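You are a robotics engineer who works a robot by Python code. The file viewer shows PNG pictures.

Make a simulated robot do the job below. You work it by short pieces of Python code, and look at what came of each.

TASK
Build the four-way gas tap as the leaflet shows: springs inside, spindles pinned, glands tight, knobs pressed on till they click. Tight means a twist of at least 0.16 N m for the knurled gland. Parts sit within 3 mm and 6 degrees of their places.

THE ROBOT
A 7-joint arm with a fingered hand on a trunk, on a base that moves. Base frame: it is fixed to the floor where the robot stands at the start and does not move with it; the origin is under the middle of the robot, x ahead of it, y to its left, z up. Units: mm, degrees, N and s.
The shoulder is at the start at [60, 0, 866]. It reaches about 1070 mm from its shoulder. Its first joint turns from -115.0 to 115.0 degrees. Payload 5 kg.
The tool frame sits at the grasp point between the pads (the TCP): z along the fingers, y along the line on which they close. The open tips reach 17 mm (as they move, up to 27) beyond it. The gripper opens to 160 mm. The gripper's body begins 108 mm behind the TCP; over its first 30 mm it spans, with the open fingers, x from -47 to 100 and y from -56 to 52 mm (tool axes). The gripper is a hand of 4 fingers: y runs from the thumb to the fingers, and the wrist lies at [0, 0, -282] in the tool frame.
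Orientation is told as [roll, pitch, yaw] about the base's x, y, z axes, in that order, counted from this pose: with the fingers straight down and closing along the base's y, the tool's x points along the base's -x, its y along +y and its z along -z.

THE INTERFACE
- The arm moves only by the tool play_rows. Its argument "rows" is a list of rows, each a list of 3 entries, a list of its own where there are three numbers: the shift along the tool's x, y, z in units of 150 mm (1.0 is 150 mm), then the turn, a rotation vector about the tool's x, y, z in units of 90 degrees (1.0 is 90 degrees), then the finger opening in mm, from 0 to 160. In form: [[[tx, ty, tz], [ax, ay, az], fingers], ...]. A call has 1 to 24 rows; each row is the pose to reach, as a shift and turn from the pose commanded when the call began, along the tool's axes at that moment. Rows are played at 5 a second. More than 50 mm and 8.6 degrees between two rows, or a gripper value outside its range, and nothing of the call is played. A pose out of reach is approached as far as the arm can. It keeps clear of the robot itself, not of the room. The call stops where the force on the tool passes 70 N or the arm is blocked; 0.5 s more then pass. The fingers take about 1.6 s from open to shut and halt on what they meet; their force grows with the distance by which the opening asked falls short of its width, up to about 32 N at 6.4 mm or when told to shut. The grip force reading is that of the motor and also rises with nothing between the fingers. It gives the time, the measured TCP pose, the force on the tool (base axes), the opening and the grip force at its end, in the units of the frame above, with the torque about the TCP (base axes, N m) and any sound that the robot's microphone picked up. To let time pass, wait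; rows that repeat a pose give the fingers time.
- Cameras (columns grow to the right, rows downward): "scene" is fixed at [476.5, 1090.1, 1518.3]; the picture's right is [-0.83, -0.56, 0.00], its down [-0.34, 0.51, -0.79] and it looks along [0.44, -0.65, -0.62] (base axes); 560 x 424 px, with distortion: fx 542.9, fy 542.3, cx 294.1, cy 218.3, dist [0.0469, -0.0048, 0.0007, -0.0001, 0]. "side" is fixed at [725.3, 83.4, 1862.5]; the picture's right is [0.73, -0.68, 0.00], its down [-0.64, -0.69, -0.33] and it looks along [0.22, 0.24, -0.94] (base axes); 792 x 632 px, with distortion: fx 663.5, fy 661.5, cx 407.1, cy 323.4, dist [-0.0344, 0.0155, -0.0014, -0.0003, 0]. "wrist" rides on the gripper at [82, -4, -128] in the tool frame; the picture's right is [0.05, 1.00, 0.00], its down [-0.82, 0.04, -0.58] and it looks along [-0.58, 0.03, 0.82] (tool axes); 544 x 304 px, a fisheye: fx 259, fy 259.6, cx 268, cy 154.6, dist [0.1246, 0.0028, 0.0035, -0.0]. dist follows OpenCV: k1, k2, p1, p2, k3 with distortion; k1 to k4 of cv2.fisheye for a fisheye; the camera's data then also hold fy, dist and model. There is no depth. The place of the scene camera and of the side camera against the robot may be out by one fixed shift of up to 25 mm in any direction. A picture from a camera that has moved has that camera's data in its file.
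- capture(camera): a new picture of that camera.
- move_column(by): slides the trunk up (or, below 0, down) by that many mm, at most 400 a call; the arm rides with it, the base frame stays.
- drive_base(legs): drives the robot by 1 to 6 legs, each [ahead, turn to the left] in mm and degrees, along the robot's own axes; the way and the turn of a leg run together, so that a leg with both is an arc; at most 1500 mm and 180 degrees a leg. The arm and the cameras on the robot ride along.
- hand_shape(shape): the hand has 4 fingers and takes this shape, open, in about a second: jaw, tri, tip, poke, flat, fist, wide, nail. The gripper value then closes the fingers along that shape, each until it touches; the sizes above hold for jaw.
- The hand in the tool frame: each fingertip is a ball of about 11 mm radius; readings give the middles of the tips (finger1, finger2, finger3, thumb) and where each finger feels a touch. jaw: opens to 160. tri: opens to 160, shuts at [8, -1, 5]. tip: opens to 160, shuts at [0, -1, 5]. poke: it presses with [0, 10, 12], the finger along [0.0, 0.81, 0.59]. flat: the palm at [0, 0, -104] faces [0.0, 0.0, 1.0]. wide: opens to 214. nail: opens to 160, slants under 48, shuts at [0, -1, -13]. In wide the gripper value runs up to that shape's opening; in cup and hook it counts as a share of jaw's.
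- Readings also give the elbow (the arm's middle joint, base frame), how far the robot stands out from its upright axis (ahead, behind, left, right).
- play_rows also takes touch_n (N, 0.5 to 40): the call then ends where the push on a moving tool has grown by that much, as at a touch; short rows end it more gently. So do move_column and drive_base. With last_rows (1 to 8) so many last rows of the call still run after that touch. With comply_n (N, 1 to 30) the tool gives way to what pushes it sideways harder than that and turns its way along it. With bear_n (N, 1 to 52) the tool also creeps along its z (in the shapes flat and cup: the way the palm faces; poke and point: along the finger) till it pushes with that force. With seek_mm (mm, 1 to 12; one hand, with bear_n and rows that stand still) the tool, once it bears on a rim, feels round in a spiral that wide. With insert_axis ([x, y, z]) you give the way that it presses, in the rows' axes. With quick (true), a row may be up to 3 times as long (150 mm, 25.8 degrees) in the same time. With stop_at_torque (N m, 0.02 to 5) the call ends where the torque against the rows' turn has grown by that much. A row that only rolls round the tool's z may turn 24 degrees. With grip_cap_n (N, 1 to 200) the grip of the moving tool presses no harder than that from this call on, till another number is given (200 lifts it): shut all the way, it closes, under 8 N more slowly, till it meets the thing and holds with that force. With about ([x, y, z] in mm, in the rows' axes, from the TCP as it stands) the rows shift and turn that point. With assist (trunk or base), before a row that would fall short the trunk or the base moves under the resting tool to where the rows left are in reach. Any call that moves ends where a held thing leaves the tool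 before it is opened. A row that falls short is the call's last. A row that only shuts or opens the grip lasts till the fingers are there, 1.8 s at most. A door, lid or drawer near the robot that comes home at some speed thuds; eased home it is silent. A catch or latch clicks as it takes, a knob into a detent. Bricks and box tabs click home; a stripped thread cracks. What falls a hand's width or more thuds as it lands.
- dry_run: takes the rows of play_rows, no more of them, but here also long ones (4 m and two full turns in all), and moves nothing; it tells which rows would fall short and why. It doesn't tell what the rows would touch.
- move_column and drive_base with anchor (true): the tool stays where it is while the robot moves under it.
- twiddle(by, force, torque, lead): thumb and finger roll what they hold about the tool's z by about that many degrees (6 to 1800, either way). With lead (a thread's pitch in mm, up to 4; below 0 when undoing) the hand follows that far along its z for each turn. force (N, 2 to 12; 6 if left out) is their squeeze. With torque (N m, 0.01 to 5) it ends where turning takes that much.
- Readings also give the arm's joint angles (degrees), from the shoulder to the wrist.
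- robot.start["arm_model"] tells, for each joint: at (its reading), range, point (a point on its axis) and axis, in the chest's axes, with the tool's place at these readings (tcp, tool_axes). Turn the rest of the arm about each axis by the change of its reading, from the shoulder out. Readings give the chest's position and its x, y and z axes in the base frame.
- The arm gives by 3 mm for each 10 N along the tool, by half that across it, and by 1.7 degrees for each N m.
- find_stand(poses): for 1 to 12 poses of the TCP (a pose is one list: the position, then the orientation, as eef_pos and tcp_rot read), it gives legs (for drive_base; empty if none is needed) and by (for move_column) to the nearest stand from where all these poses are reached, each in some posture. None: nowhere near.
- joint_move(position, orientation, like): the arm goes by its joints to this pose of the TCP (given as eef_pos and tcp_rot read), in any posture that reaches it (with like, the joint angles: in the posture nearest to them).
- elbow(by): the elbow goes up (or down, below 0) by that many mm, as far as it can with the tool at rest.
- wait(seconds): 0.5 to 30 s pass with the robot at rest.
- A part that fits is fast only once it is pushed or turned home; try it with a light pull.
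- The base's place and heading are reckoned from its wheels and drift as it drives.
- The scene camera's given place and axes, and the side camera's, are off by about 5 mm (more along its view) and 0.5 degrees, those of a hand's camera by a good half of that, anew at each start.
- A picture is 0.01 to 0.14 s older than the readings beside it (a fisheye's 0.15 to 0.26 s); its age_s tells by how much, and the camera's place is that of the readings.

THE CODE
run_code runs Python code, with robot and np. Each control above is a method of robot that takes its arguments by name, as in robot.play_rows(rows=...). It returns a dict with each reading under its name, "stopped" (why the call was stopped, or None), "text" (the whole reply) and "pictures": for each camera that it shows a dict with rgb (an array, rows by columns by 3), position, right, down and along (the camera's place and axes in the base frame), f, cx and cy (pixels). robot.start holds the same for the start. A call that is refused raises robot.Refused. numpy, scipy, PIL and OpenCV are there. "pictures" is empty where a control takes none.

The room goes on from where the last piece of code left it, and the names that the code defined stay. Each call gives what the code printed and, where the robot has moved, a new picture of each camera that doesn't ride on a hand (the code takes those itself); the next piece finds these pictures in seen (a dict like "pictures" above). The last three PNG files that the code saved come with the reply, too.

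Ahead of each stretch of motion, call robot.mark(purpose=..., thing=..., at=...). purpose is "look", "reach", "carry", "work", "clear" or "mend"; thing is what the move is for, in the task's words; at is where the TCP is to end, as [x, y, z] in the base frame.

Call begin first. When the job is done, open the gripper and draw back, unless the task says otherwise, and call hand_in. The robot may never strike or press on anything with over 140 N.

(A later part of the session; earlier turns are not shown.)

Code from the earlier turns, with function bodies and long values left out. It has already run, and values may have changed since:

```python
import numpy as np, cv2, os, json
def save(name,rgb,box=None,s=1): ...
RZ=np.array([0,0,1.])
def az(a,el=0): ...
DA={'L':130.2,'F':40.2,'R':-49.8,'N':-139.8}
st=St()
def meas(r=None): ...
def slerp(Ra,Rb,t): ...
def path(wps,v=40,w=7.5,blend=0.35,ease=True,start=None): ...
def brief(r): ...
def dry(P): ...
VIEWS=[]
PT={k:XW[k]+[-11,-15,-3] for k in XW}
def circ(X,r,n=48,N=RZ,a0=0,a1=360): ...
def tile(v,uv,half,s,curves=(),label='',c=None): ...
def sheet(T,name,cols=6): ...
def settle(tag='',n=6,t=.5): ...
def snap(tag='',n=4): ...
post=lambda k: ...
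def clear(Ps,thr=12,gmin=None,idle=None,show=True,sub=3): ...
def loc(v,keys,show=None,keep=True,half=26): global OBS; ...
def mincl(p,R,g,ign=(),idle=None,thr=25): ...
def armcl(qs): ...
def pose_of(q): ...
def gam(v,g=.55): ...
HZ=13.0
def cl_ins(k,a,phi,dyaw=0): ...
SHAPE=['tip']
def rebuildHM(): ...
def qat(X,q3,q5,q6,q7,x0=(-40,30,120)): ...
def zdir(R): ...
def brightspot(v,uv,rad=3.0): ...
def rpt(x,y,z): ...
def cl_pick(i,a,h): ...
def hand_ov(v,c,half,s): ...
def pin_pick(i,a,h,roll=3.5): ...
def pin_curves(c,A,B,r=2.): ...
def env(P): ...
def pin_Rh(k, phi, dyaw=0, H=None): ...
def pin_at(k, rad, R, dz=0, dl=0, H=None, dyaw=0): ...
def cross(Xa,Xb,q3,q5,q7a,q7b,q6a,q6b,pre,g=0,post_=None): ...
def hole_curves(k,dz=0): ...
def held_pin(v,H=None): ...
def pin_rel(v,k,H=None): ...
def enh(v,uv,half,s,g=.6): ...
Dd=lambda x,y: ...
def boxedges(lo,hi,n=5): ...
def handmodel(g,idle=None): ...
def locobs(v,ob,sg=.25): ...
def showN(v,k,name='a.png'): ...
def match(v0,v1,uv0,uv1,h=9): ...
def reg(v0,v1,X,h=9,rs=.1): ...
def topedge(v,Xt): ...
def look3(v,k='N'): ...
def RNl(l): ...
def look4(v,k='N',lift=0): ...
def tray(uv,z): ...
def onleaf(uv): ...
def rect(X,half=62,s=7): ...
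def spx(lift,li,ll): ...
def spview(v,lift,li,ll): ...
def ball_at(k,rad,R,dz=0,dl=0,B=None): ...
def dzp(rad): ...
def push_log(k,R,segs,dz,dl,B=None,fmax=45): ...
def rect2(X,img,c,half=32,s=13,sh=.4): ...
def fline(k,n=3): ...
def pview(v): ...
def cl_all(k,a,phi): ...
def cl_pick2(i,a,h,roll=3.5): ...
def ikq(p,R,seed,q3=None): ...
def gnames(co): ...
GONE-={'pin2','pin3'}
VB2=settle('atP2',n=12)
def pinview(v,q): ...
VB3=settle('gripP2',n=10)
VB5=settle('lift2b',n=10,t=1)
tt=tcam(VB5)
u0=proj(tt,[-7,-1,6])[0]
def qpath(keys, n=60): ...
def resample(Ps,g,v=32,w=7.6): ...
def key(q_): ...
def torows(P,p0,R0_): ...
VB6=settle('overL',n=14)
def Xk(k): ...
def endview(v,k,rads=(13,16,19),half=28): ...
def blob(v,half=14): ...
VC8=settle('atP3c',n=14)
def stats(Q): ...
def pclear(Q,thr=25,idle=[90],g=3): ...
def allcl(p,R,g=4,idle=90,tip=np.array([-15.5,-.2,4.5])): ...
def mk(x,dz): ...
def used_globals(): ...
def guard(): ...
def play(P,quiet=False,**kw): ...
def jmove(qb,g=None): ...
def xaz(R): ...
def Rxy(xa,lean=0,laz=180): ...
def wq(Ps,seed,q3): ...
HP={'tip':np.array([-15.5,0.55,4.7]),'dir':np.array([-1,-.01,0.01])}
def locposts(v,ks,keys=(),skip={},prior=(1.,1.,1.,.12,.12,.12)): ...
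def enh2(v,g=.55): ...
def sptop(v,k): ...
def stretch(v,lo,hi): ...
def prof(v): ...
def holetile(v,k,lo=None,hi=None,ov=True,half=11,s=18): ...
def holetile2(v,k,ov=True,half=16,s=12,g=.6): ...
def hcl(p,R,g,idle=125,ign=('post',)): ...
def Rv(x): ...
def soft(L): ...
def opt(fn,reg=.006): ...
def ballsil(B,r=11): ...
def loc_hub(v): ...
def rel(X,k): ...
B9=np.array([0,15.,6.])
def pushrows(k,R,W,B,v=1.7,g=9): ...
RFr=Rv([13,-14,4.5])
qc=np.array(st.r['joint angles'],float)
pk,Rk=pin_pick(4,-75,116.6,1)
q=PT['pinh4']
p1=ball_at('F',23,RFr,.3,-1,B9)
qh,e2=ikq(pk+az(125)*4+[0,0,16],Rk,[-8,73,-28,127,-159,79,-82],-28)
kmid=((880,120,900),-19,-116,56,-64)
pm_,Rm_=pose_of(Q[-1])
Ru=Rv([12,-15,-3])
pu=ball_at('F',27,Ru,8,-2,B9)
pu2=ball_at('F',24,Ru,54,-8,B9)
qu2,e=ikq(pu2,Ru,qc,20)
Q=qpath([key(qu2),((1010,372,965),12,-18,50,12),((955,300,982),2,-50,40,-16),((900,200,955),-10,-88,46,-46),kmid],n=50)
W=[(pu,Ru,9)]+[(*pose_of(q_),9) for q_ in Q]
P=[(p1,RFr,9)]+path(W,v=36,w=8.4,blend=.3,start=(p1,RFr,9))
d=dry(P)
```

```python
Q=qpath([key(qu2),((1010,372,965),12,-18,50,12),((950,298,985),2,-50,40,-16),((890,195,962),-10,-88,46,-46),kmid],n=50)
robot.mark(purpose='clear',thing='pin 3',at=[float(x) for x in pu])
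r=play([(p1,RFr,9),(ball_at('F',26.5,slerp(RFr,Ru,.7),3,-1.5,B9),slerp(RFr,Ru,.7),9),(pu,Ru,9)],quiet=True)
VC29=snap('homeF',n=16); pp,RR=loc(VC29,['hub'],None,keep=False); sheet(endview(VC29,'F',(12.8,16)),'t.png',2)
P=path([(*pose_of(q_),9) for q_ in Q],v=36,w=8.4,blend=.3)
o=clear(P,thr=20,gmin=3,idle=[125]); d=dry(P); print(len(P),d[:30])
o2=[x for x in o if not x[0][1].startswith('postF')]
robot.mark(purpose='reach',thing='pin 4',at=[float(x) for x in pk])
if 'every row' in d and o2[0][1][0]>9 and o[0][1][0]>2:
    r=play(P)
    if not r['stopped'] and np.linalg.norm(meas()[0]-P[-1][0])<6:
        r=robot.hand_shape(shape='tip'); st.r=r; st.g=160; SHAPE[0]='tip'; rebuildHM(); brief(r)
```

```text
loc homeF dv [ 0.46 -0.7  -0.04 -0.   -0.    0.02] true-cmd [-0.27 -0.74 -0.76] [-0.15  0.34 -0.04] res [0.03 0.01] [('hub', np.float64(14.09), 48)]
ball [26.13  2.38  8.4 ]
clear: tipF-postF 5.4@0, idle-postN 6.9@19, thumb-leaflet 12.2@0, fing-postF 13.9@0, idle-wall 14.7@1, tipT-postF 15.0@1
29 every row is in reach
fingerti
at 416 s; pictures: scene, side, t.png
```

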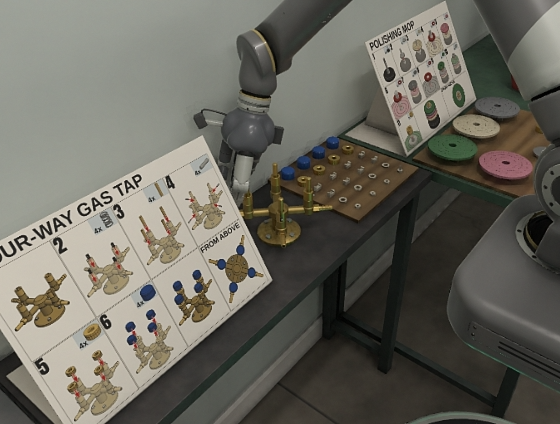

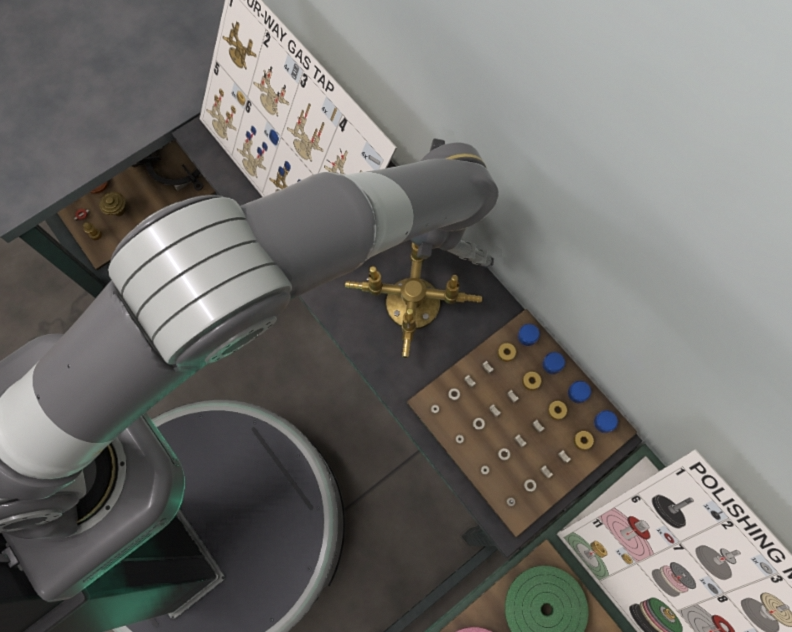

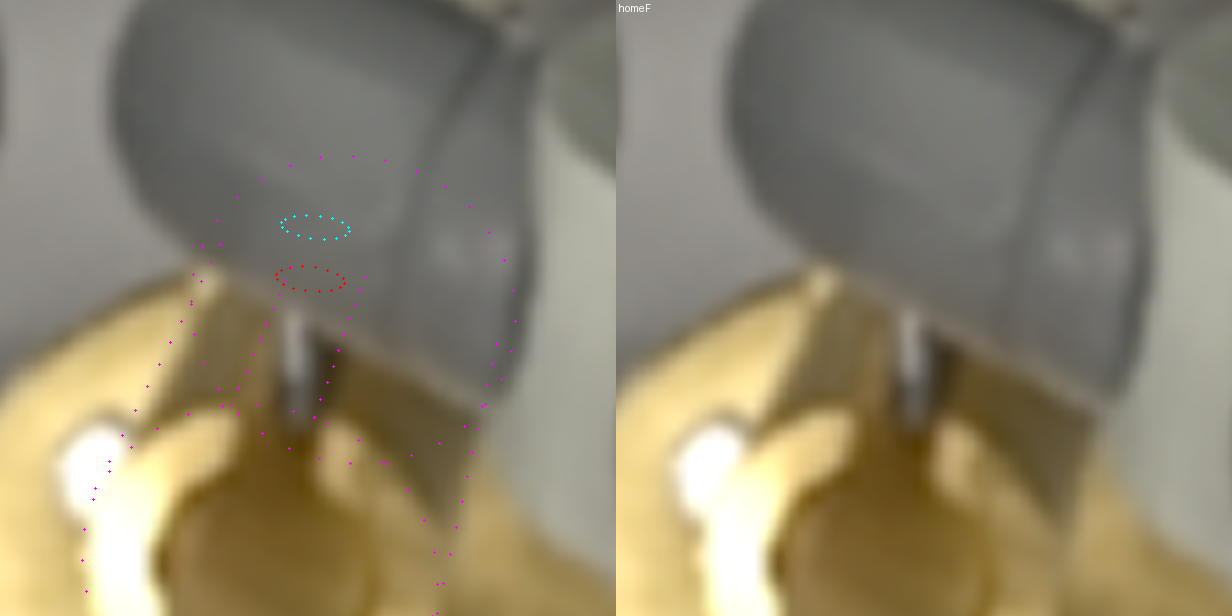

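```python
Q=qpath([key(qu2),((1010,372,968),12,-18,50,12),((945,290,998),2,-50,40,-16),((885,185,972),-10,-88,46,-46),kmid],n=50)
P=path([(*pose_of(q_),9) for q_ in Q],v=36,w=8.4,blend=.3)
o=clear(P,thr=24,gmin=3,idle=[125]); d=dry(P); print(len(P),d[:30])
o2=[x for x in o if not x[0][1].startswith('postF')]
if 'every row' in d and o2[0][1][0]>9 and o[0][1][0]>2:
    r=play(P)
    if not r['stopped'] and np.linalg.norm(meas()[0]-P[-1][0])<6:
        r=robot.hand_shape(shape='tip'); st.r=r; st.g=160; SHAPE[0]='tip'; rebuildHM(); brief(r)
```

```text
clear: tipF-postF 5.4@0, idle-postN 6.9@19, thumb-leaflet 12.2@0, fing-postF 14.0@0, idle-wall 14.6@1, tipT-postF 15.1@1, cam-wall 20.4@0, thumb-postF 20.9@0, f1-wall 21.0@0
29 every row is in reach
fingerti
at 416 s; pictures: scene, side
```

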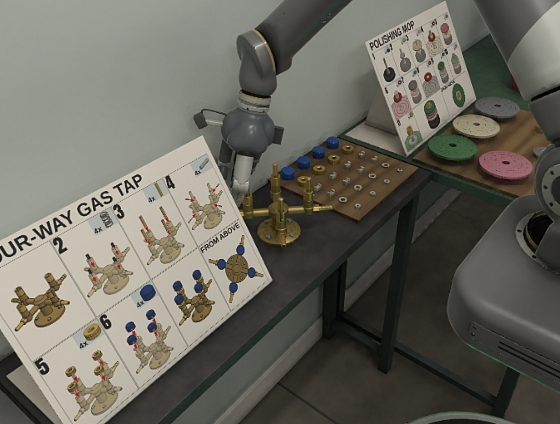

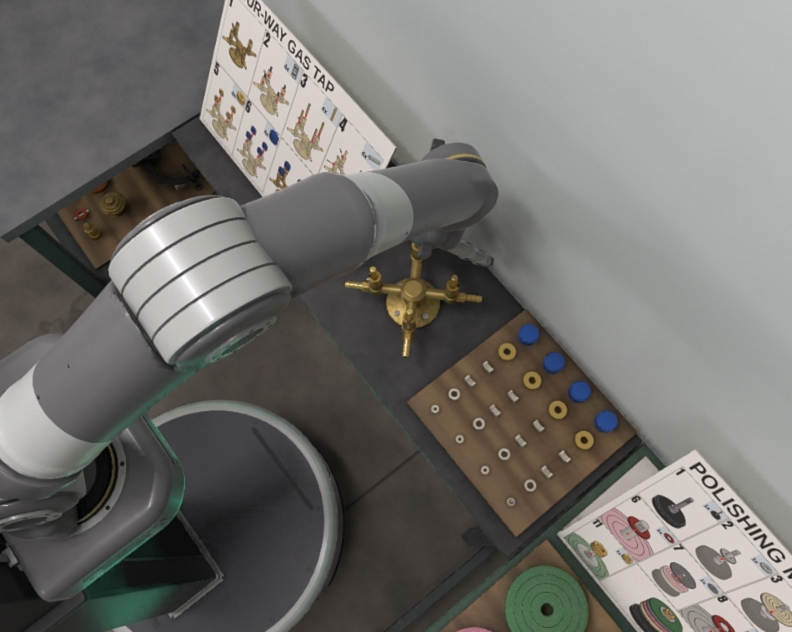

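```python
p_,R_,_=P[19]; print(p_,zdir(R_),p_+R_@np.array([-30,125,-15.]),p_+R_@np.array([-30,85,-67.]))
best=None
for k3 in((945,270,990),(935,280,985),(950,255,985)):
  for k4 in((880,150,960),(860,165,960),(895,140,965)):
    Q=qpath([key(qu2),((1010,365,968),12,-18,50,12),(k3,2,-50,40,-16),(k4,-10,-88,46,-46),((880,105,900),-19,-116,56,-64)],n=40)
    c_=pclear(Q[8:],thr=40,idle=[125],g=9); print(k3,k4,c_[:2],stats(Q))
    if best is None or c_[0][1]>best[0]: best=(c_[0][1],Q)
```

```text
[890.41 204.28 979.88] [106.  50.] [937.13 311.61 924.65] [921.24 311.96 988.3 ]
(945, 270, 990) (880, 150, 960) [('idle-postN', 9.5, 18), ('idle-wall', 30.3, 0)] ('rot', 216, 'len', 412)
(945, 270, 990) (860, 165, 960) [('idle-postN', 8.9, 18), ('idle-wall', 30.2, 0)] ('rot', 216, 'len', 424)
(945, 270, 990) (895, 140, 965) [('idle-postN', 24.6, 18), ('idle-wall', 30.4, 0)] ('rot', 216, 'len', 414)
(935, 280, 985) (880, 150, 960) [('idle-postN', 6.3, 18), ('idle-wall', 31.3, 0)] ('rot', 216, 'len', 413)
(935, 280, 985) (860, 165, 960) [('idle-postN', 7.0, 17), ('idle-wall', 31.1, 0)] ('rot', 216, 'len', 422)
(935, 280, 985) (895, 140, 965) [('idle-postN', 20.3, 18), ('idle-wall', 31.7, 0)] ('rot', 216, 'len', 417)
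(950, 255, 985) (880, 150, 960) [('idle-postN', 12.3, 18), ('idle-wall', 29.8, 0)] ('rot', 216, 'len', 410)
(950, 255, 985) (860, 165, 960) [('idle-postN', 6.2, 18), ('idle-wall', 29.7, 0)] ('rot', 216, 'len', 425)
(950, 255, 985) (895, 140, 965) [('idle-postN', 28.0, 19), ('idle-wall', 29.9, 0)] ('rot', 216, 'len', 411)
at 416 s; pictures: none, as the robot has not moved
```

```python
Q=best[1]
P=path([(*pose_of(q_),9) for q_ in Q],v=38,w=8.4,blend=.3)
o=clear(P,thr=24,gmin=3,idle=[125]); d=dry(P); print(len(P),d[:30])
SHAPE[0]='tip'; oc=mincl(P[-1][0],P[-1][1],160,idle=[125],thr=60); SHAPE[0]='tri'; print(oc)
o2=[x for x in o if not x[0][1].startswith('postF')]
if 'every row' in d and o2[0][1][0]>9 and o[0][1][0]>2:
    r=play(P)
    if not r['stopped'] and np.linalg.norm(meas()[0]-P[-1][0])<6:
        r=robot.hand_shape(shape='tip'); st.r=r; st.g=160; SHAPE[0]='tip'; rebuildHM(); brief(r)
```

```text
clear: tipF-postF 5.4@0, thumb-leaflet 12.2@0, fing-postF 14.1@0, idle-wall 14.8@1, tipT-postF 14.9@1, cam-wall 20.4@0, thumb-postF 20.9@0, f1-wall 21.0@0
29 every row is in reach
fingerti
[('idle-table', 39.2), ('tipF-table', 53.0)]
err [-1.64  1.53  2.  ] 0.54
clock: 423.1 | eef_pos: [878.4, 106.5, 902.0] | tcp_rot: [-52.5, 38.1, 35.0] | force: [0.3, 0.7, -0.3] | moment: [0.0, -0.02, -0.02] | grip_width: 9.6 | finger_force: 0.0 | fingertips: [[29.4, 14.6, 5.8], [0.1, 15.0, 6.2], [-30.0, 123.6, -13.3], [-0.1, -17.0, 3.9]] | joint angles: [2.1, 38.0, -2.2, 134.4, -122.5, 68.1, -71.2] | joints allow a turn about the tool's z of: [280.0, -120.0]
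clock: 424.0 | eef_pos: [879.7, 106.7, 901.9] | tcp_rot: [-52.6, 38.0, 34.9] | force: [0.1, 0.1, 0.1] | moment: [0.04, 0.02, 0.0] | grip_width: 159.9 | finger_force: 0.1 | fingertips: [[30.1, 114.4, -6.9], [-0.4, 88.1, 7.0], [-30.0, 123.6, -13.3], [0.8, -88.7, 5.5]] | joint angles: [2.2, 38.1, -2.2, 134.3, -122.4, 68.1, -71.1]
at 424 s; pictures: scene, side
```

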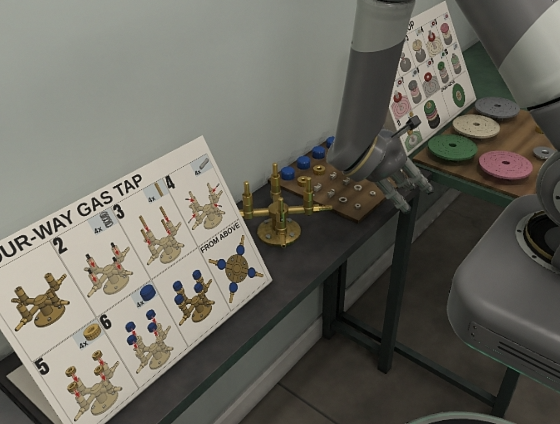

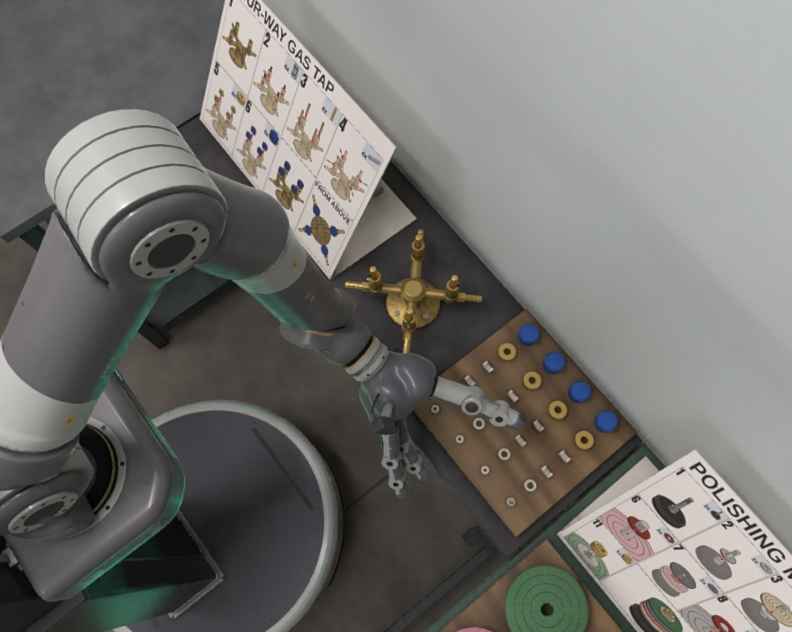

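```python
qc=np.array(st.r['joint angles'],float)
ph=pk+az(125)*3+[0,0,13]
W=[(pk+az(135)*26+[0,0,56],slerp(st.R,Rk,.8),30),(ph,Rk,13)]
P=path(W,v=18,w=7.5,blend=.45); n=len(P); P=[(p_,R_,float(np.interp(i,[0,n-4],[110,13]))) for i,(p_,R_,g_) in enumerate(P)]
Pm=[(p_,R_,max(g_,160-20*(i+1))) for i,(p_,R_,g_) in enumerate(P)]
o=clear(Pm,thr=16,gmin=3,idle=[125]); d=dry(P); print(n,d[:200]); print(dry(P+[(pk,Rk,13)])[:100])
QQ=wq(P,qc,-18); print(np.round(QQ[::2]).astype(int),armcl(QQ))
if 'every row' in d and o[0][1][0]>3.5:
    r=play(P)
    VD1=settle('hovP4',n=14); brief(st.r); save('w.png',gam(VD1,.8)['rgb'],s=2.5)
    pp,RR=loc(VD1,['pinh4','gl3','gl4'],'l.png',keep=False); print('pin top in tool',RR.T@(q+[0,0,12]-pp))
```

```text
clear: tipT-pin4 8.2@10, tipF-pin4 9.6@10, idle-green 9.9@10, box-table 11.6@10, tipT-cup4 14.9@10
11 every row is in reach
fingertips at the last pose, as now bent (base frame): [[780.0, -46.0, 855.0], [806.0, -39.0, 822.0], [761.0, -31.0, 799.0], [964.0, 40.0, 818.0]]
every row is in reach
fingertips at the last pose, as now bent (base frame): [[782.0, -49.0, 842.0],
[[   3   40   -2  134 -126   70  -72]
 [   3   45   -5  135 -136   74  -78]
 [   5   50   -9  135 -148   80  -84]
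 [   7   55  -12  135 -159   86  -91]
 [   6   61  -15  132 -164   88  -95]
 [   3   65  -18  129 -165   87  -95]] {}
err [-1.82 -0.51 -0.11] 0.29
clock: 426.7 | eef_pos: [881.5, 5.2, 820.1] | tcp_rot: [4.3, 74.9, 120.5] | force: [-0.5, -1.0, 0.4] | moment: [0.01, 0.01, -0.01] | grip_width: 17.9 | finger_force: 0.0 | fingertips: [[30.3, 123.9, -14.5], [0.4, 16.8, 6.0], [-30.0, 123.6, -13.3], [0.5, -24.0, 3.7]] | joint angles: [-4.5, 68.0, -24.7, 129.3, -160.8, 80.4, -86.2] | joints allow a turn about the tool's z of: [260.0, -150.0]
clock: 427.2 | eef_pos: [881.5, 5.4, 820.2] | tcp_rot: [4.1, 74.8, 120.4] | force: [0.4, -0.6, -0.6] | mean force: [-0.17, -0.05, 0.1] | moment: [0.0, -0.03, 0.02] | grip_width: 14.8 | finger_force: 0.1 | fingertips: [[30.3, 122.5, -13.8], [-0.1, 14.0, 4.8], [-29.7, 122.0, -12.6], [-0.5, -20.9, 3.8]] | joint angles: [-4.5, 67.9, -24.7, 129.3, -160.8, 80.3, -86.2]
loc hovP4 dv [-0.36 -0.18  0.45  0.   -0.03 -0.03] true-cmd [-1.78 -0.46  1.23] [ 0.1   0.08 -0.19] res [ 0.    0.03 -0.05  0.    0.07 -0.05] [('pinh4', np.float64(6.36), 44), ('gl3', np.float64(14.39), 48), ('gl4', np.float64(14.39), 48)]
pin top in tool [-11.84  -3.8   11.27]
at 427 s; pictures: scene, side, w.png, l.png
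```

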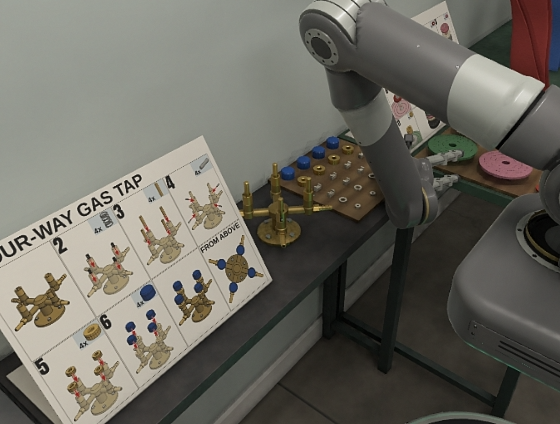

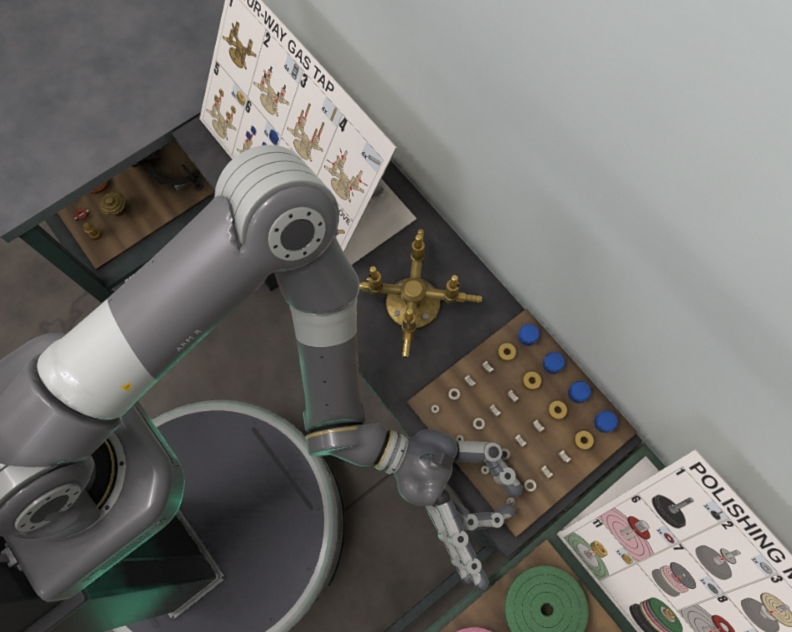

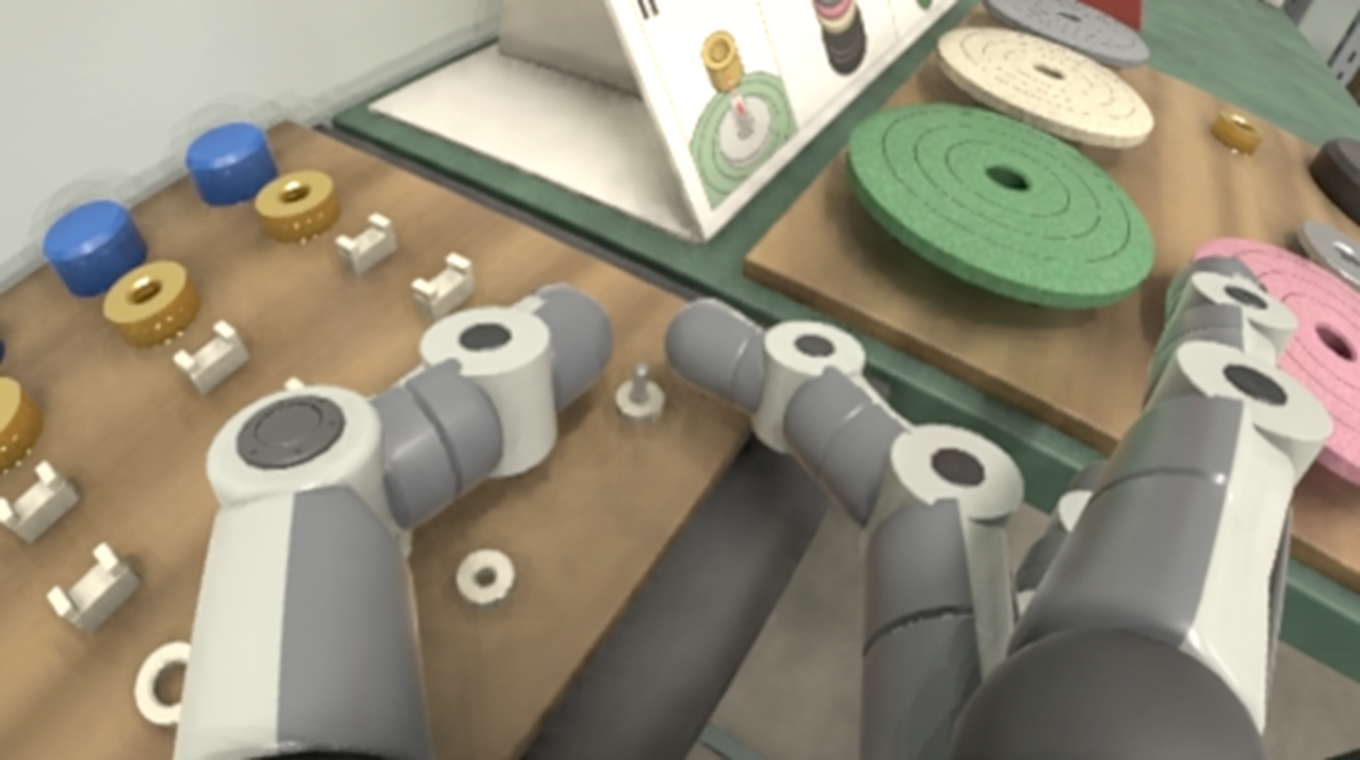

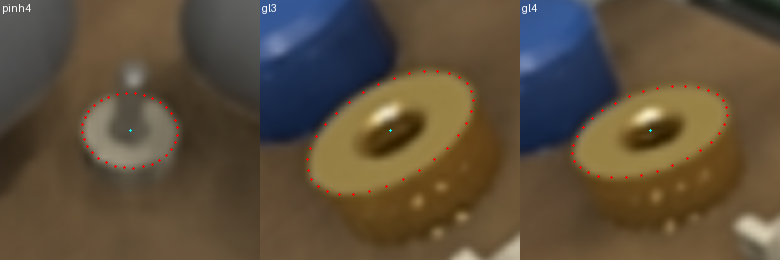

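```python
st.p=st.p+np.array([-1.5,-.45,.6])
pg=q+[0,0,12]-Rk@np.array([1.15,-1.3,4.5])
r=play(path([(pg,Rk,13)],v=5),touch_n=4)
VD2=settle('atP4',n=16); brief(st.r)
pp,RR=loc(VD2,['pinh4','gl3','gl4'],None,keep=False); print('pin top in tool',RR.T@(q+[0,0,12]-pp))
for v in (VB2,VC8,VD2): print(v['tag'],blob(v,18),v['r'].get('fingertips'),v['r'].get('grip_width'))
sheet([tile(gam(v),u0,26,8,[],v['tag'],c=tt) for v in(VB2,VIEWS[51],VD2)],'t.png',3)
```

```text
err [-0.34  0.08 -0.07] 0.41
clock: 428.7 | eef_pos: [884.6, 3.5, 807.0] | tcp_rot: [4.3, 74.8, 120.4] | force: [-0.6, -0.9, -1.3] | moment: [-0.01, 0.05, -0.01] | grip_width: 12.3 | finger_force: 0.1 | fingertips: [[30.1, 123.5, -14.8], [-1.2, 17.2, 6.1], [-29.9, 122.9, -12.8], [-0.5, -20.0, 4.0]] | joint angles: [-4.2, 70.2, -24.2, 127.4, -160.2, 80.4, -86.0] | joints allow a turn about the tool's z of: [260.0, -150.0]
clock: 429.2 | eef_pos: [884.6, 3.9, 807.3] | tcp_rot: [4.1, 74.8, 120.4] | force: [-0.2, -0.5, 0.8] | mean force: [0.12, -0.04, 0.38] | moment: [-0.04, -0.01, 0.03] | grip_width: 12.3 | finger_force: 0.1 | fingertips: [[30.1, 123.5, -14.8], [-1.2, 17.2, 6.1], [-30.6, 121.5, -12.3], [-0.5, -20.0, 4.0]] | joint angles: [-4.2, 70.1, -24.2, 127.4, -160.2, 80.4, -86.0]
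loc atP4 dv [-0.5  -0.45  0.65 -0.   -0.    0.02] true-cmd [-0.8   0.65  0.54] [ 0.11  0.14 -0.19] res [ 0.04 -0.02 -0.01 -0.   -0.02  0.01] [('pinh4', np.float64(6.38), 44), ('gl3', np.float64(14.41), 48), ('gl4', np.float64(14.42), 48)]
pin top in tool [ 0.89 -1.75  5.54]
atP2 (array([261.  , 136.38]), np.float64(182.0)) [[29.6, 17.3, 5.7], [-0.3, 17.2, 5.7], [-29.6, 125.3, -15.0], [0.1, -20.1, 3.3]] 13.4
atP3c (array([262.03, 136.75]), np.float64(187.0)) [[29.7, 17.4, 6.3], [0.5, 16.7, 5.4], [-30.2, 122.9, -13.2], [-0.3, -18.6, 3.8]] 12.9
atP4 (array([260.23, 135.82]), np.float64(193.0)) [[30.1, 123.5, -14.8], [-1.2, 17.2, 6.1], [-30.6, 121.5, -12.3], [-0.5, -20.0, 4.0]] 12.3
at 429 s; pictures: scene, side, t.png
```

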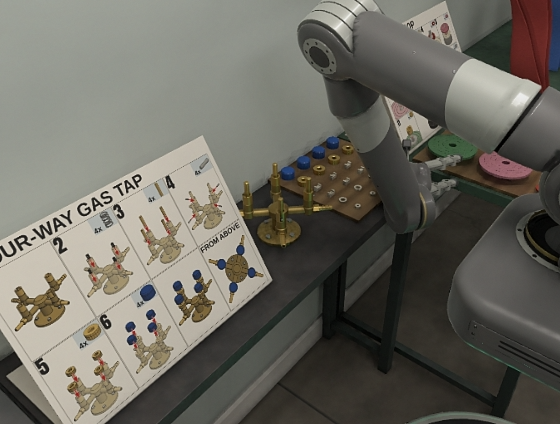

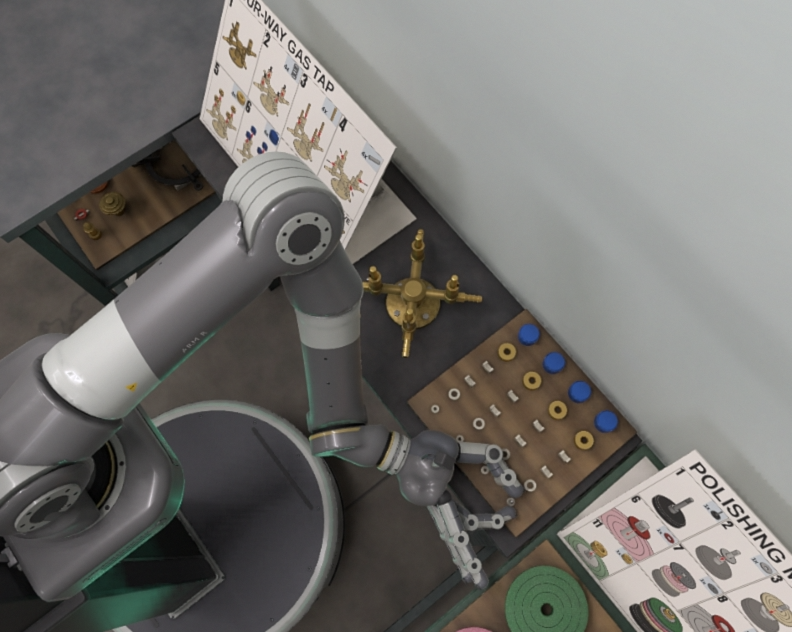

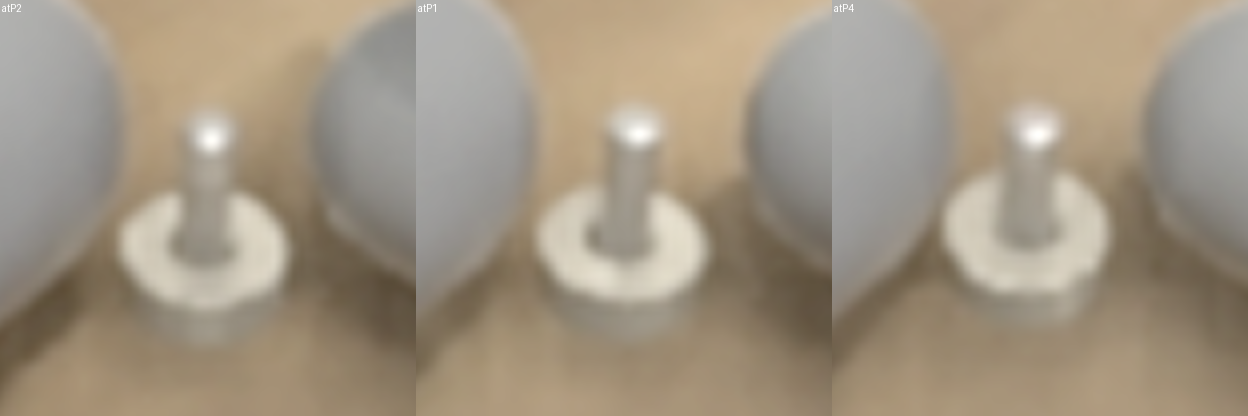

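```python
pg=st.p+RR@np.array([-.35,-.9,1.25])
r=play([(pg,Rk,13),(pg,Rk,13)],quiet=True)
VD3=snap('atP4b',n=14); pp,RR=loc(VD3,['pinh4','gl3','gl4'],None,keep=False); e=RR.T@(q+[0,0,12]-pp); b_=blob(VD3,18)[0]; print('pin top in tool',e,b_)
if .8<e[0]<1.6 and 260.6<b_[0]<262.6 and 136.1<b_[1]<137.3:
    r=play([(pg,Rk,0),(pg,Rk,0)],grip_cap_n=7.5)
    VD4=settle('gripP4',n=14); print(blob(VD4,18),st.r['touch'],st.r['fingertips'],st.r['grip_width'])
    sheet([tile(gam(v),u0,26,8,[],v['tag'],c=tt) for v in(VB3,VD3,VD4)],'t.png',3)
```

```text
loc atP4b dv [-0.89 -0.98  0.05 -0.01 -0.   -0.02] true-cmd [-0.84  0.64  0.42] [ 0.11  0.12 -0.2 ] res [ 0.02  0.01  0.03  0.01 -0.01 -0.04] [('pinh4', np.float64(6.37), 44), ('gl3', np.float64(14.41), 48), ('gl4', np.float64(14.38), 48)]
pin top in tool [ 1.36 -0.89  4.27] [261.55 136.  ]
at 430 s; pictures: scene, side
```

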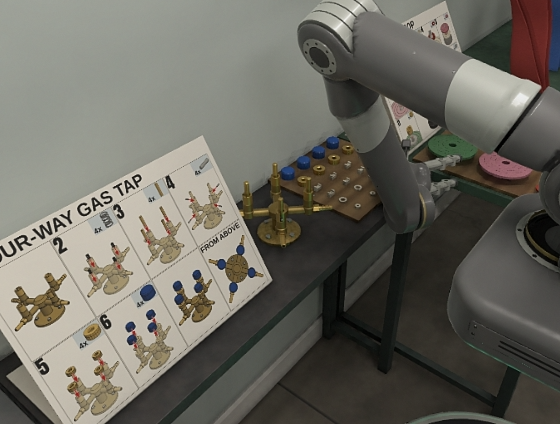

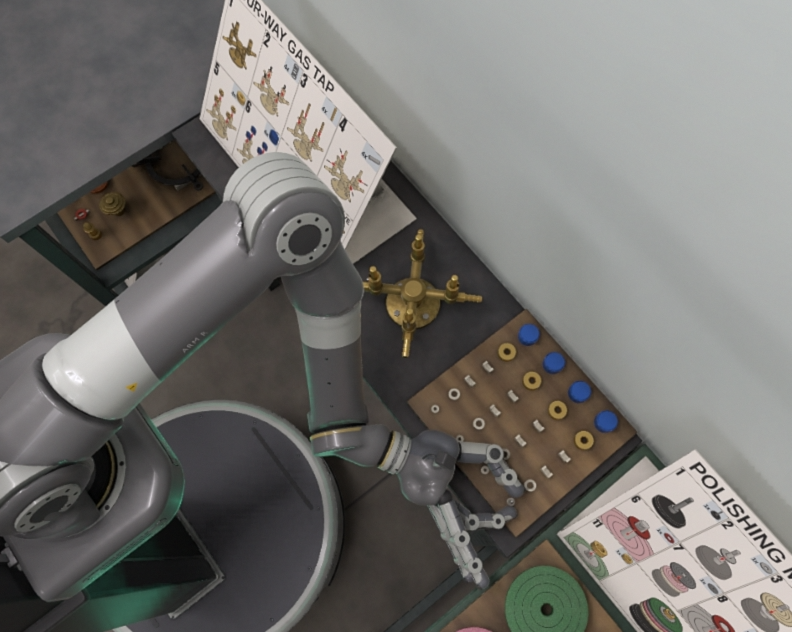

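```python
r=play([(pg,Rk,0),(pg,Rk,0)],grip_cap_n=7.5)
VD4=settle('gripP4',n=14); print(blob(VD4,18),st.r['touch'],st.r['fingertips'],st.r['grip_width'])
b_=blob(VD4,18)[0]; T=[VB3,VD4]
if 135.4<b_[1]<138.2 and st.r['grip_width']<1.5:
    robot.mark(purpose='carry',thing='pin 4',at=[float(x) for x in post('R')-[0,0,HZ]+az(DA['R'])*17])
    r=play([(st.p+[0,0,1.5],st.R,0),(st.p+[0,0,3.6],st.R,0)],quiet=True)
    VD5=settle('lift4a',n=14,t=1); print(blob(VD5,18),st.r['touch'],st.r['fingertips'],st.r['grip_width']); T.append(VD5)
sheet([tile(gam(v),u0,26,8,[],v['tag'],c=tt) for v in T],'t.png',3)
```

```text
err [0.17 0.78 0.91] 0.4
clock: 431.3 | eef_pos: [886.4, 3.6, 807.3] | tcp_rot: [4.2, 74.8, 120.3] | force: [0.0, -0.7, 0.5] | mean force: [0.27, 0.04, -0.11] | moment: [0.01, -0.02, -0.04] | grip_width: 0.2 | finger_force: 7.9 | fingertips: [[30.5, 108.6, -2.8], [0.3, 10.3, 5.9], [-30.2, 106.7, -1.8], [0.1, -12.0, 3.6]] | touch: [-, [0.5, 1.8, 4.4], -, [-1.1, -2.2, 4.2]] | joint angles: [-4.1, 70.2, -24.2, 127.2, -160.1, 80.3, -86.0] | joints allow a turn about the tool's z of: [260.0, -150.0]
(array([254.86, 127.96]), np.float64(90.0)) [None, [0.1, 2.6, 4.6], None, [-1.0, -1.9, 3.5]] [[30.1, 98.2, 2.6], [0.3, 10.3, 5.9], [-29.5, 98.1, 3.0], [0.1, -12.0, 3.6]] 0.2
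at 432 s; pictures: scene, side, t.png
```

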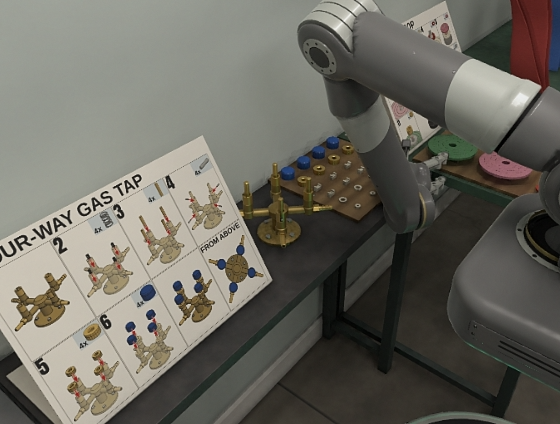

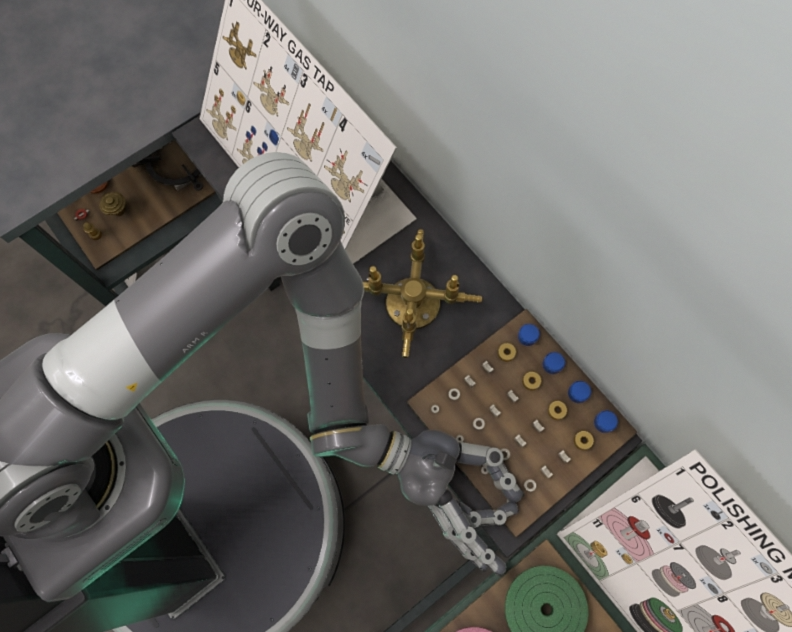

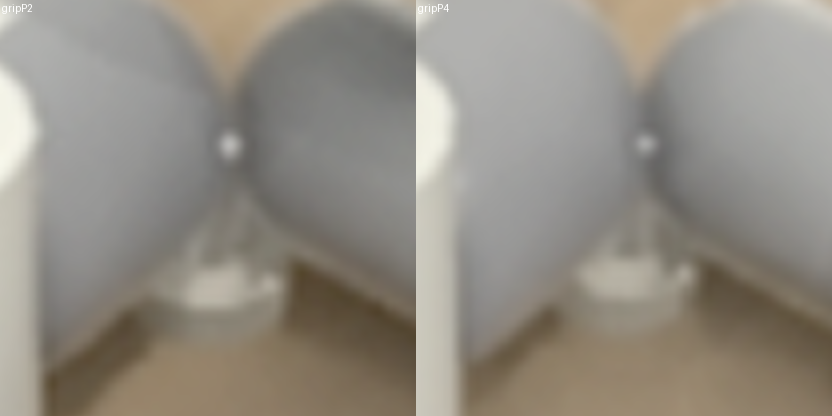

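```python
robot.mark(purpose='carry',thing='pin 4',at=[float(x) for x in post('R')-[0,0,HZ]+az(DA['R'])*17])
r=play([(st.p+[0,0,1.5],st.R,0),(st.p+[0,0,3.6],st.R,0)],quiet=True)
VD5=settle('lift4a',n=14,t=.8); print(st.r['touch'],st.r['fingertips'],st.r['grip_width'])
sheet([tile(gam(v),u0,26,8,[],v['tag'],c=tt) for v in (VB5,VD4,VD5)],'t.png',3)
GONE.add('pin4'); H3=HP
HP={'tip':np.array([-14.7,-.3,8.6]),'dir':np.array([-.966,-.01,.259])}
dR=az(DA['R']); tR=np.cross(RZ,dR); HR=post('R')-[0,0,HZ]
for phi in(-22,-25,-28,-31):
    R_=pin_Rh('R',phi); print(phi,zdir(R_),hcl(pin_at('R',12.5,R_),R_,4,90)[:3],hcl(pin_at('R',0,R_),R_,4,90,ign=('xx',))[:3])
RRi=pin_Rh('R',-27); pRh=pin_at('R',12.6,RRi,dz=-.3)
qR,e=ikq(pRh,RRi,[-20,35,-30,110,-130,-35,-86],-30); print(np.round(qR),e)
qc=np.array(st.r['joint angles'],float); print(qc)
```

```text
[None, [0.3, 2.0, 3.7], None, [0.4, -1.5, 3.9]] [[29.6, 93.8, 5.4], [0.3, 10.3, 5.9], [-30.0, 95.6, 4.4], [0.1, -12.0, 3.6]] 0.2
-22 [256.  64.] [(6.5, 'cam-wall'), (12.0, 'tipF-nozR'), (22.5, 'idle-cradle1')] [(-2.5, 'tipF-postR'), (9.2, 'tipF-nozR'), (15.4, 'cam-wall')]
-25 [253.  61.] [(10.4, 'cam-wall'), (11.3, 'tipF-nozR'), (20.0, 'idle-cradle1')] [(-2.6, 'tipF-postR'), (8.5, 'tipF-nozR'), (19.2, 'cam-wall')]
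-28 [250.  59.] [(10.6, 'tipF-nozR'), (14.2, 'cam-wall'), (18.4, 'idle-cradle1')] [(-2.9, 'tipF-postR'), (7.9, 'tipF-nozR'), (20.6, 'idle-board')]
-31 [248.  56.] [(10.0, 'tipF-nozR'), (16.7, 'idle-board'), (17.6, 'idle-cradle1')] [(-3.1, 'tipF-postR'), (7.2, 'tipF-nozR'), (16.8, 'idle-board')]
[  1.  50. -30.  92. -97. -78. -88.] 1.1082564742586118e-06
[  -4.3   69.6  -24.4  127.5 -160.2   80.   -86. ]
at 433 s; pictures: scene, side, t.png
```

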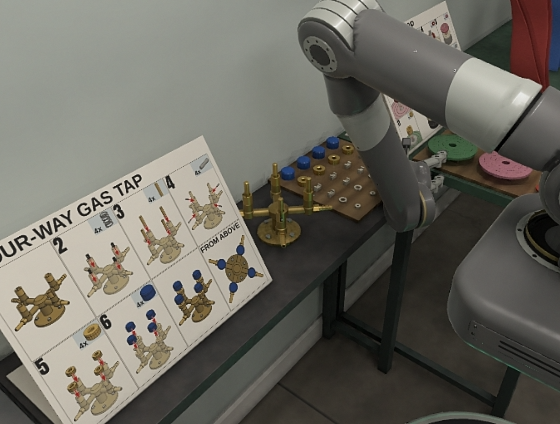

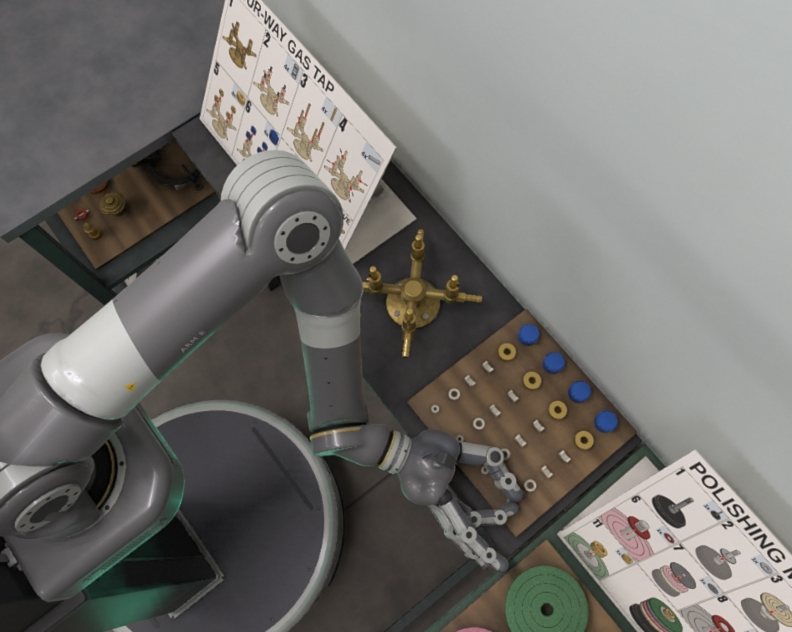

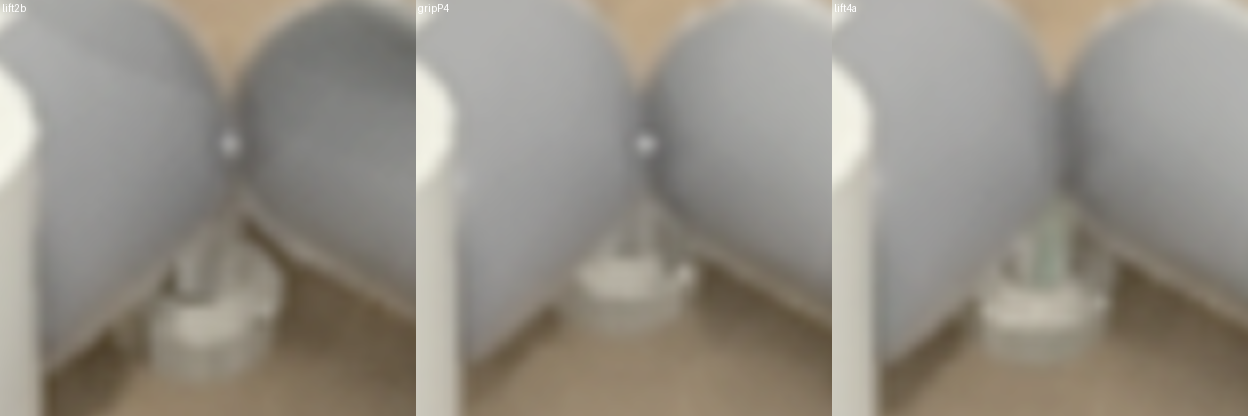

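```python
VD6=snap('lift4b',n=40)
VD7=settle('lift4c',n=40,t=1); print(st.r['touch'],st.r['fingertips'],st.r['grip_width'],st.r['finger_force'])
A_=HP['tip']; B_=A_-HP['dir']*16.6
sheet([tile(stretch(v,40,150),u0+[0,0],17,12,[circ(A_,2,12,HP['dir']),B_[None]] if i>3 else [],v['tag'],c=tt) for i,v in enumerate((VB5,VIEWS[53],VD4,VD5,VD6,VD7))],'t.png',3)
```

```text
[None, [-0.8, 1.9, 3.4], None, [-0.2, -2.2, 3.7]] [[29.6, 93.8, 5.4], [0.3, 10.3, 5.9], [-30.0, 95.6, 4.4], [0.1, -12.0, 3.6]] 0.2 7.8
at 434 s; pictures: scene, side, t.png
```

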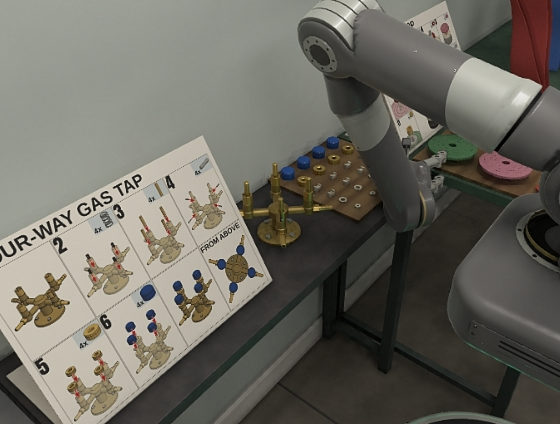

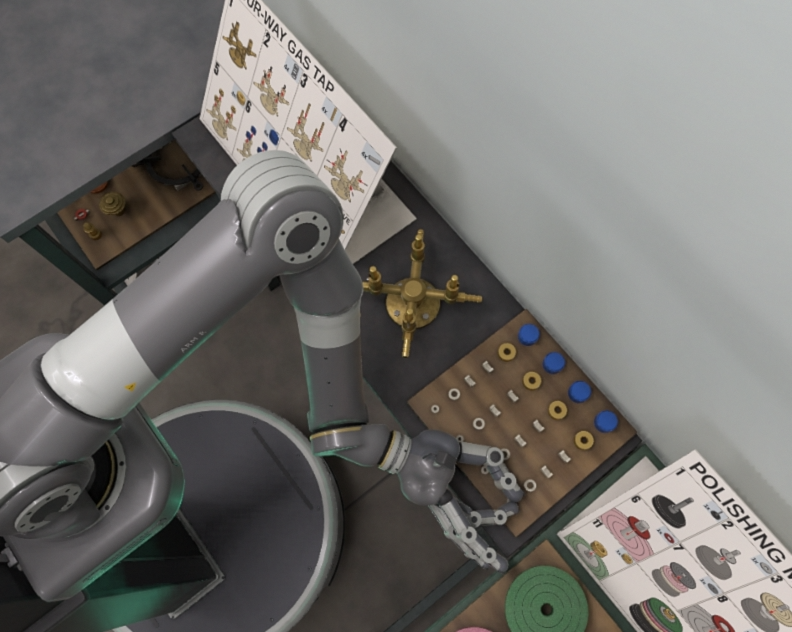

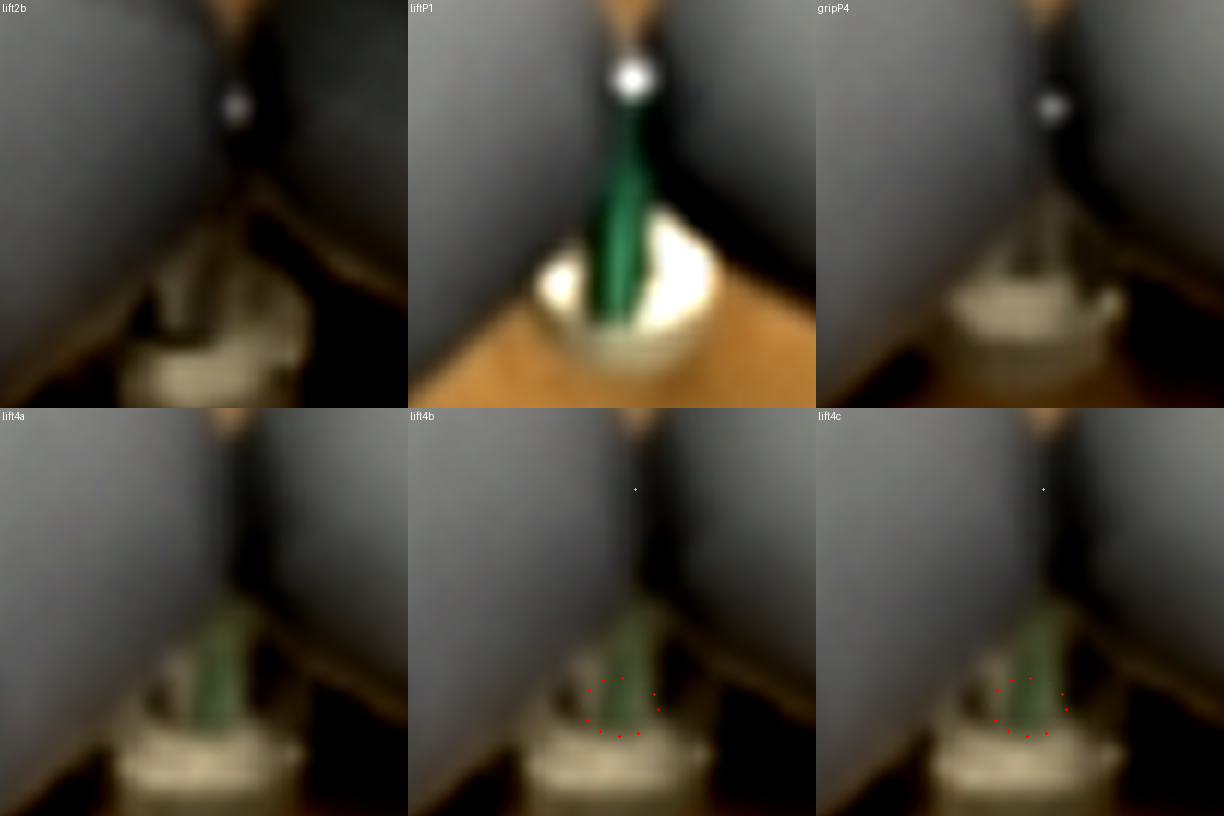

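```python
qA=qat((935,105,905),-28,-142,30,-92); qB=qat((1022,180,925),-30,-125,-30,-88)
r=play([(st.p+[0,0,3],st.R,0),(st.p+[0,1,9],st.R,0),(st.p+[0,3,15],st.R,0)],quiet=True)
VD8=settle('lift4d',n=30); print(st.r['touch'],st.r['fingertips'],st.r['grip_width'])
sheet([tile(gam(VD8,.7),u0,20,14,pin_curves(tt,A_,B_),c=tt),tile(gam(VD8,.7),u0,20,14,[],c=tt),tile(gam(VB6,.7),u0,20,14,[],c=tt)],'t.png',3)
qc=np.array(st.r['joint angles'],float)
Q1=qpath([(st.p+[0,0,.1],qc[2],*qc[4:]),(st.p+[8,22,36],-26,-153,62,-88),key(qA)]); Q2=[qA+(qB-qA)*t for t in np.linspace(0,1,20)]
print(np.round(qA),np.round(qB),stats(Q1),stats(Q2)); print(pclear(Q1)); print(pclear(Q2))
pQB,RQB=pose_of(qB); WR=[(pRh+az(280)*26+[0,0,14],slerp(RQB,RRi,.92),0),(pRh+dR*3+[0,0,1],RRi,0),(pRh,RRi,0)]
P3=path(WR,v=20,w=7,blend=.4,start=(pQB,RQB,0)); sp,sR=st.p,st.R; st.p,st.R=pQB,RQB; o3=clear(P3,thr=25,gmin=3,idle=[90]); st.p,st.R=sp,sR
QQ=wq(P3,qB,-30); print(np.round(QQ[::2]).astype(int),armcl(QQ),len(P3))
```

```text
[None, [0.1, 1.4, 4.2], None, [-0.2, -2.6, 3.9]] [[29.6, 93.8, 5.4], [0.3, 10.3, 5.9], [-30.0, 95.6, 4.4], [0.1, -12.0, 3.6]] 0.2
[ -12.   32.  -28.  135. -142.   30.  -92.] [  -5.   30.  -30.  114. -125.  -30.  -88.] ('rot', 30, 'len', 142) ('rot', 37, 'len', 127)
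[('idle-green', 10.6, 0), ('box-table', 13.8, 0), ('tipF-cup4', 18.2, 0), ('idle-table', 18.6, 0), ('tipT-cup4', 18.6, 0), ('tipT-board', 23.1, 0)]
[]
clear: tipF-postR 8.2@7, tipT-postR 8.7@7, cam-wall 10.5@5, tipF-nozR 10.6@7, thumb-postR 16.2@7, idle-cradle1 18.1@6, idle-board 21.6@7, idle-gland1 21.9@6, tipT-nozR 23.0@7, fing-postR 24.8@7
[[  -4   32  -30  112 -122  -35  -89]
 [  -1   39  -30  103 -111  -53  -90]
 [   2   47  -30   93 -102  -72  -87]
 [   1   50  -30   91  -97  -78  -87]] {} 8
at 436 s; pictures: scene, side, t.png
```

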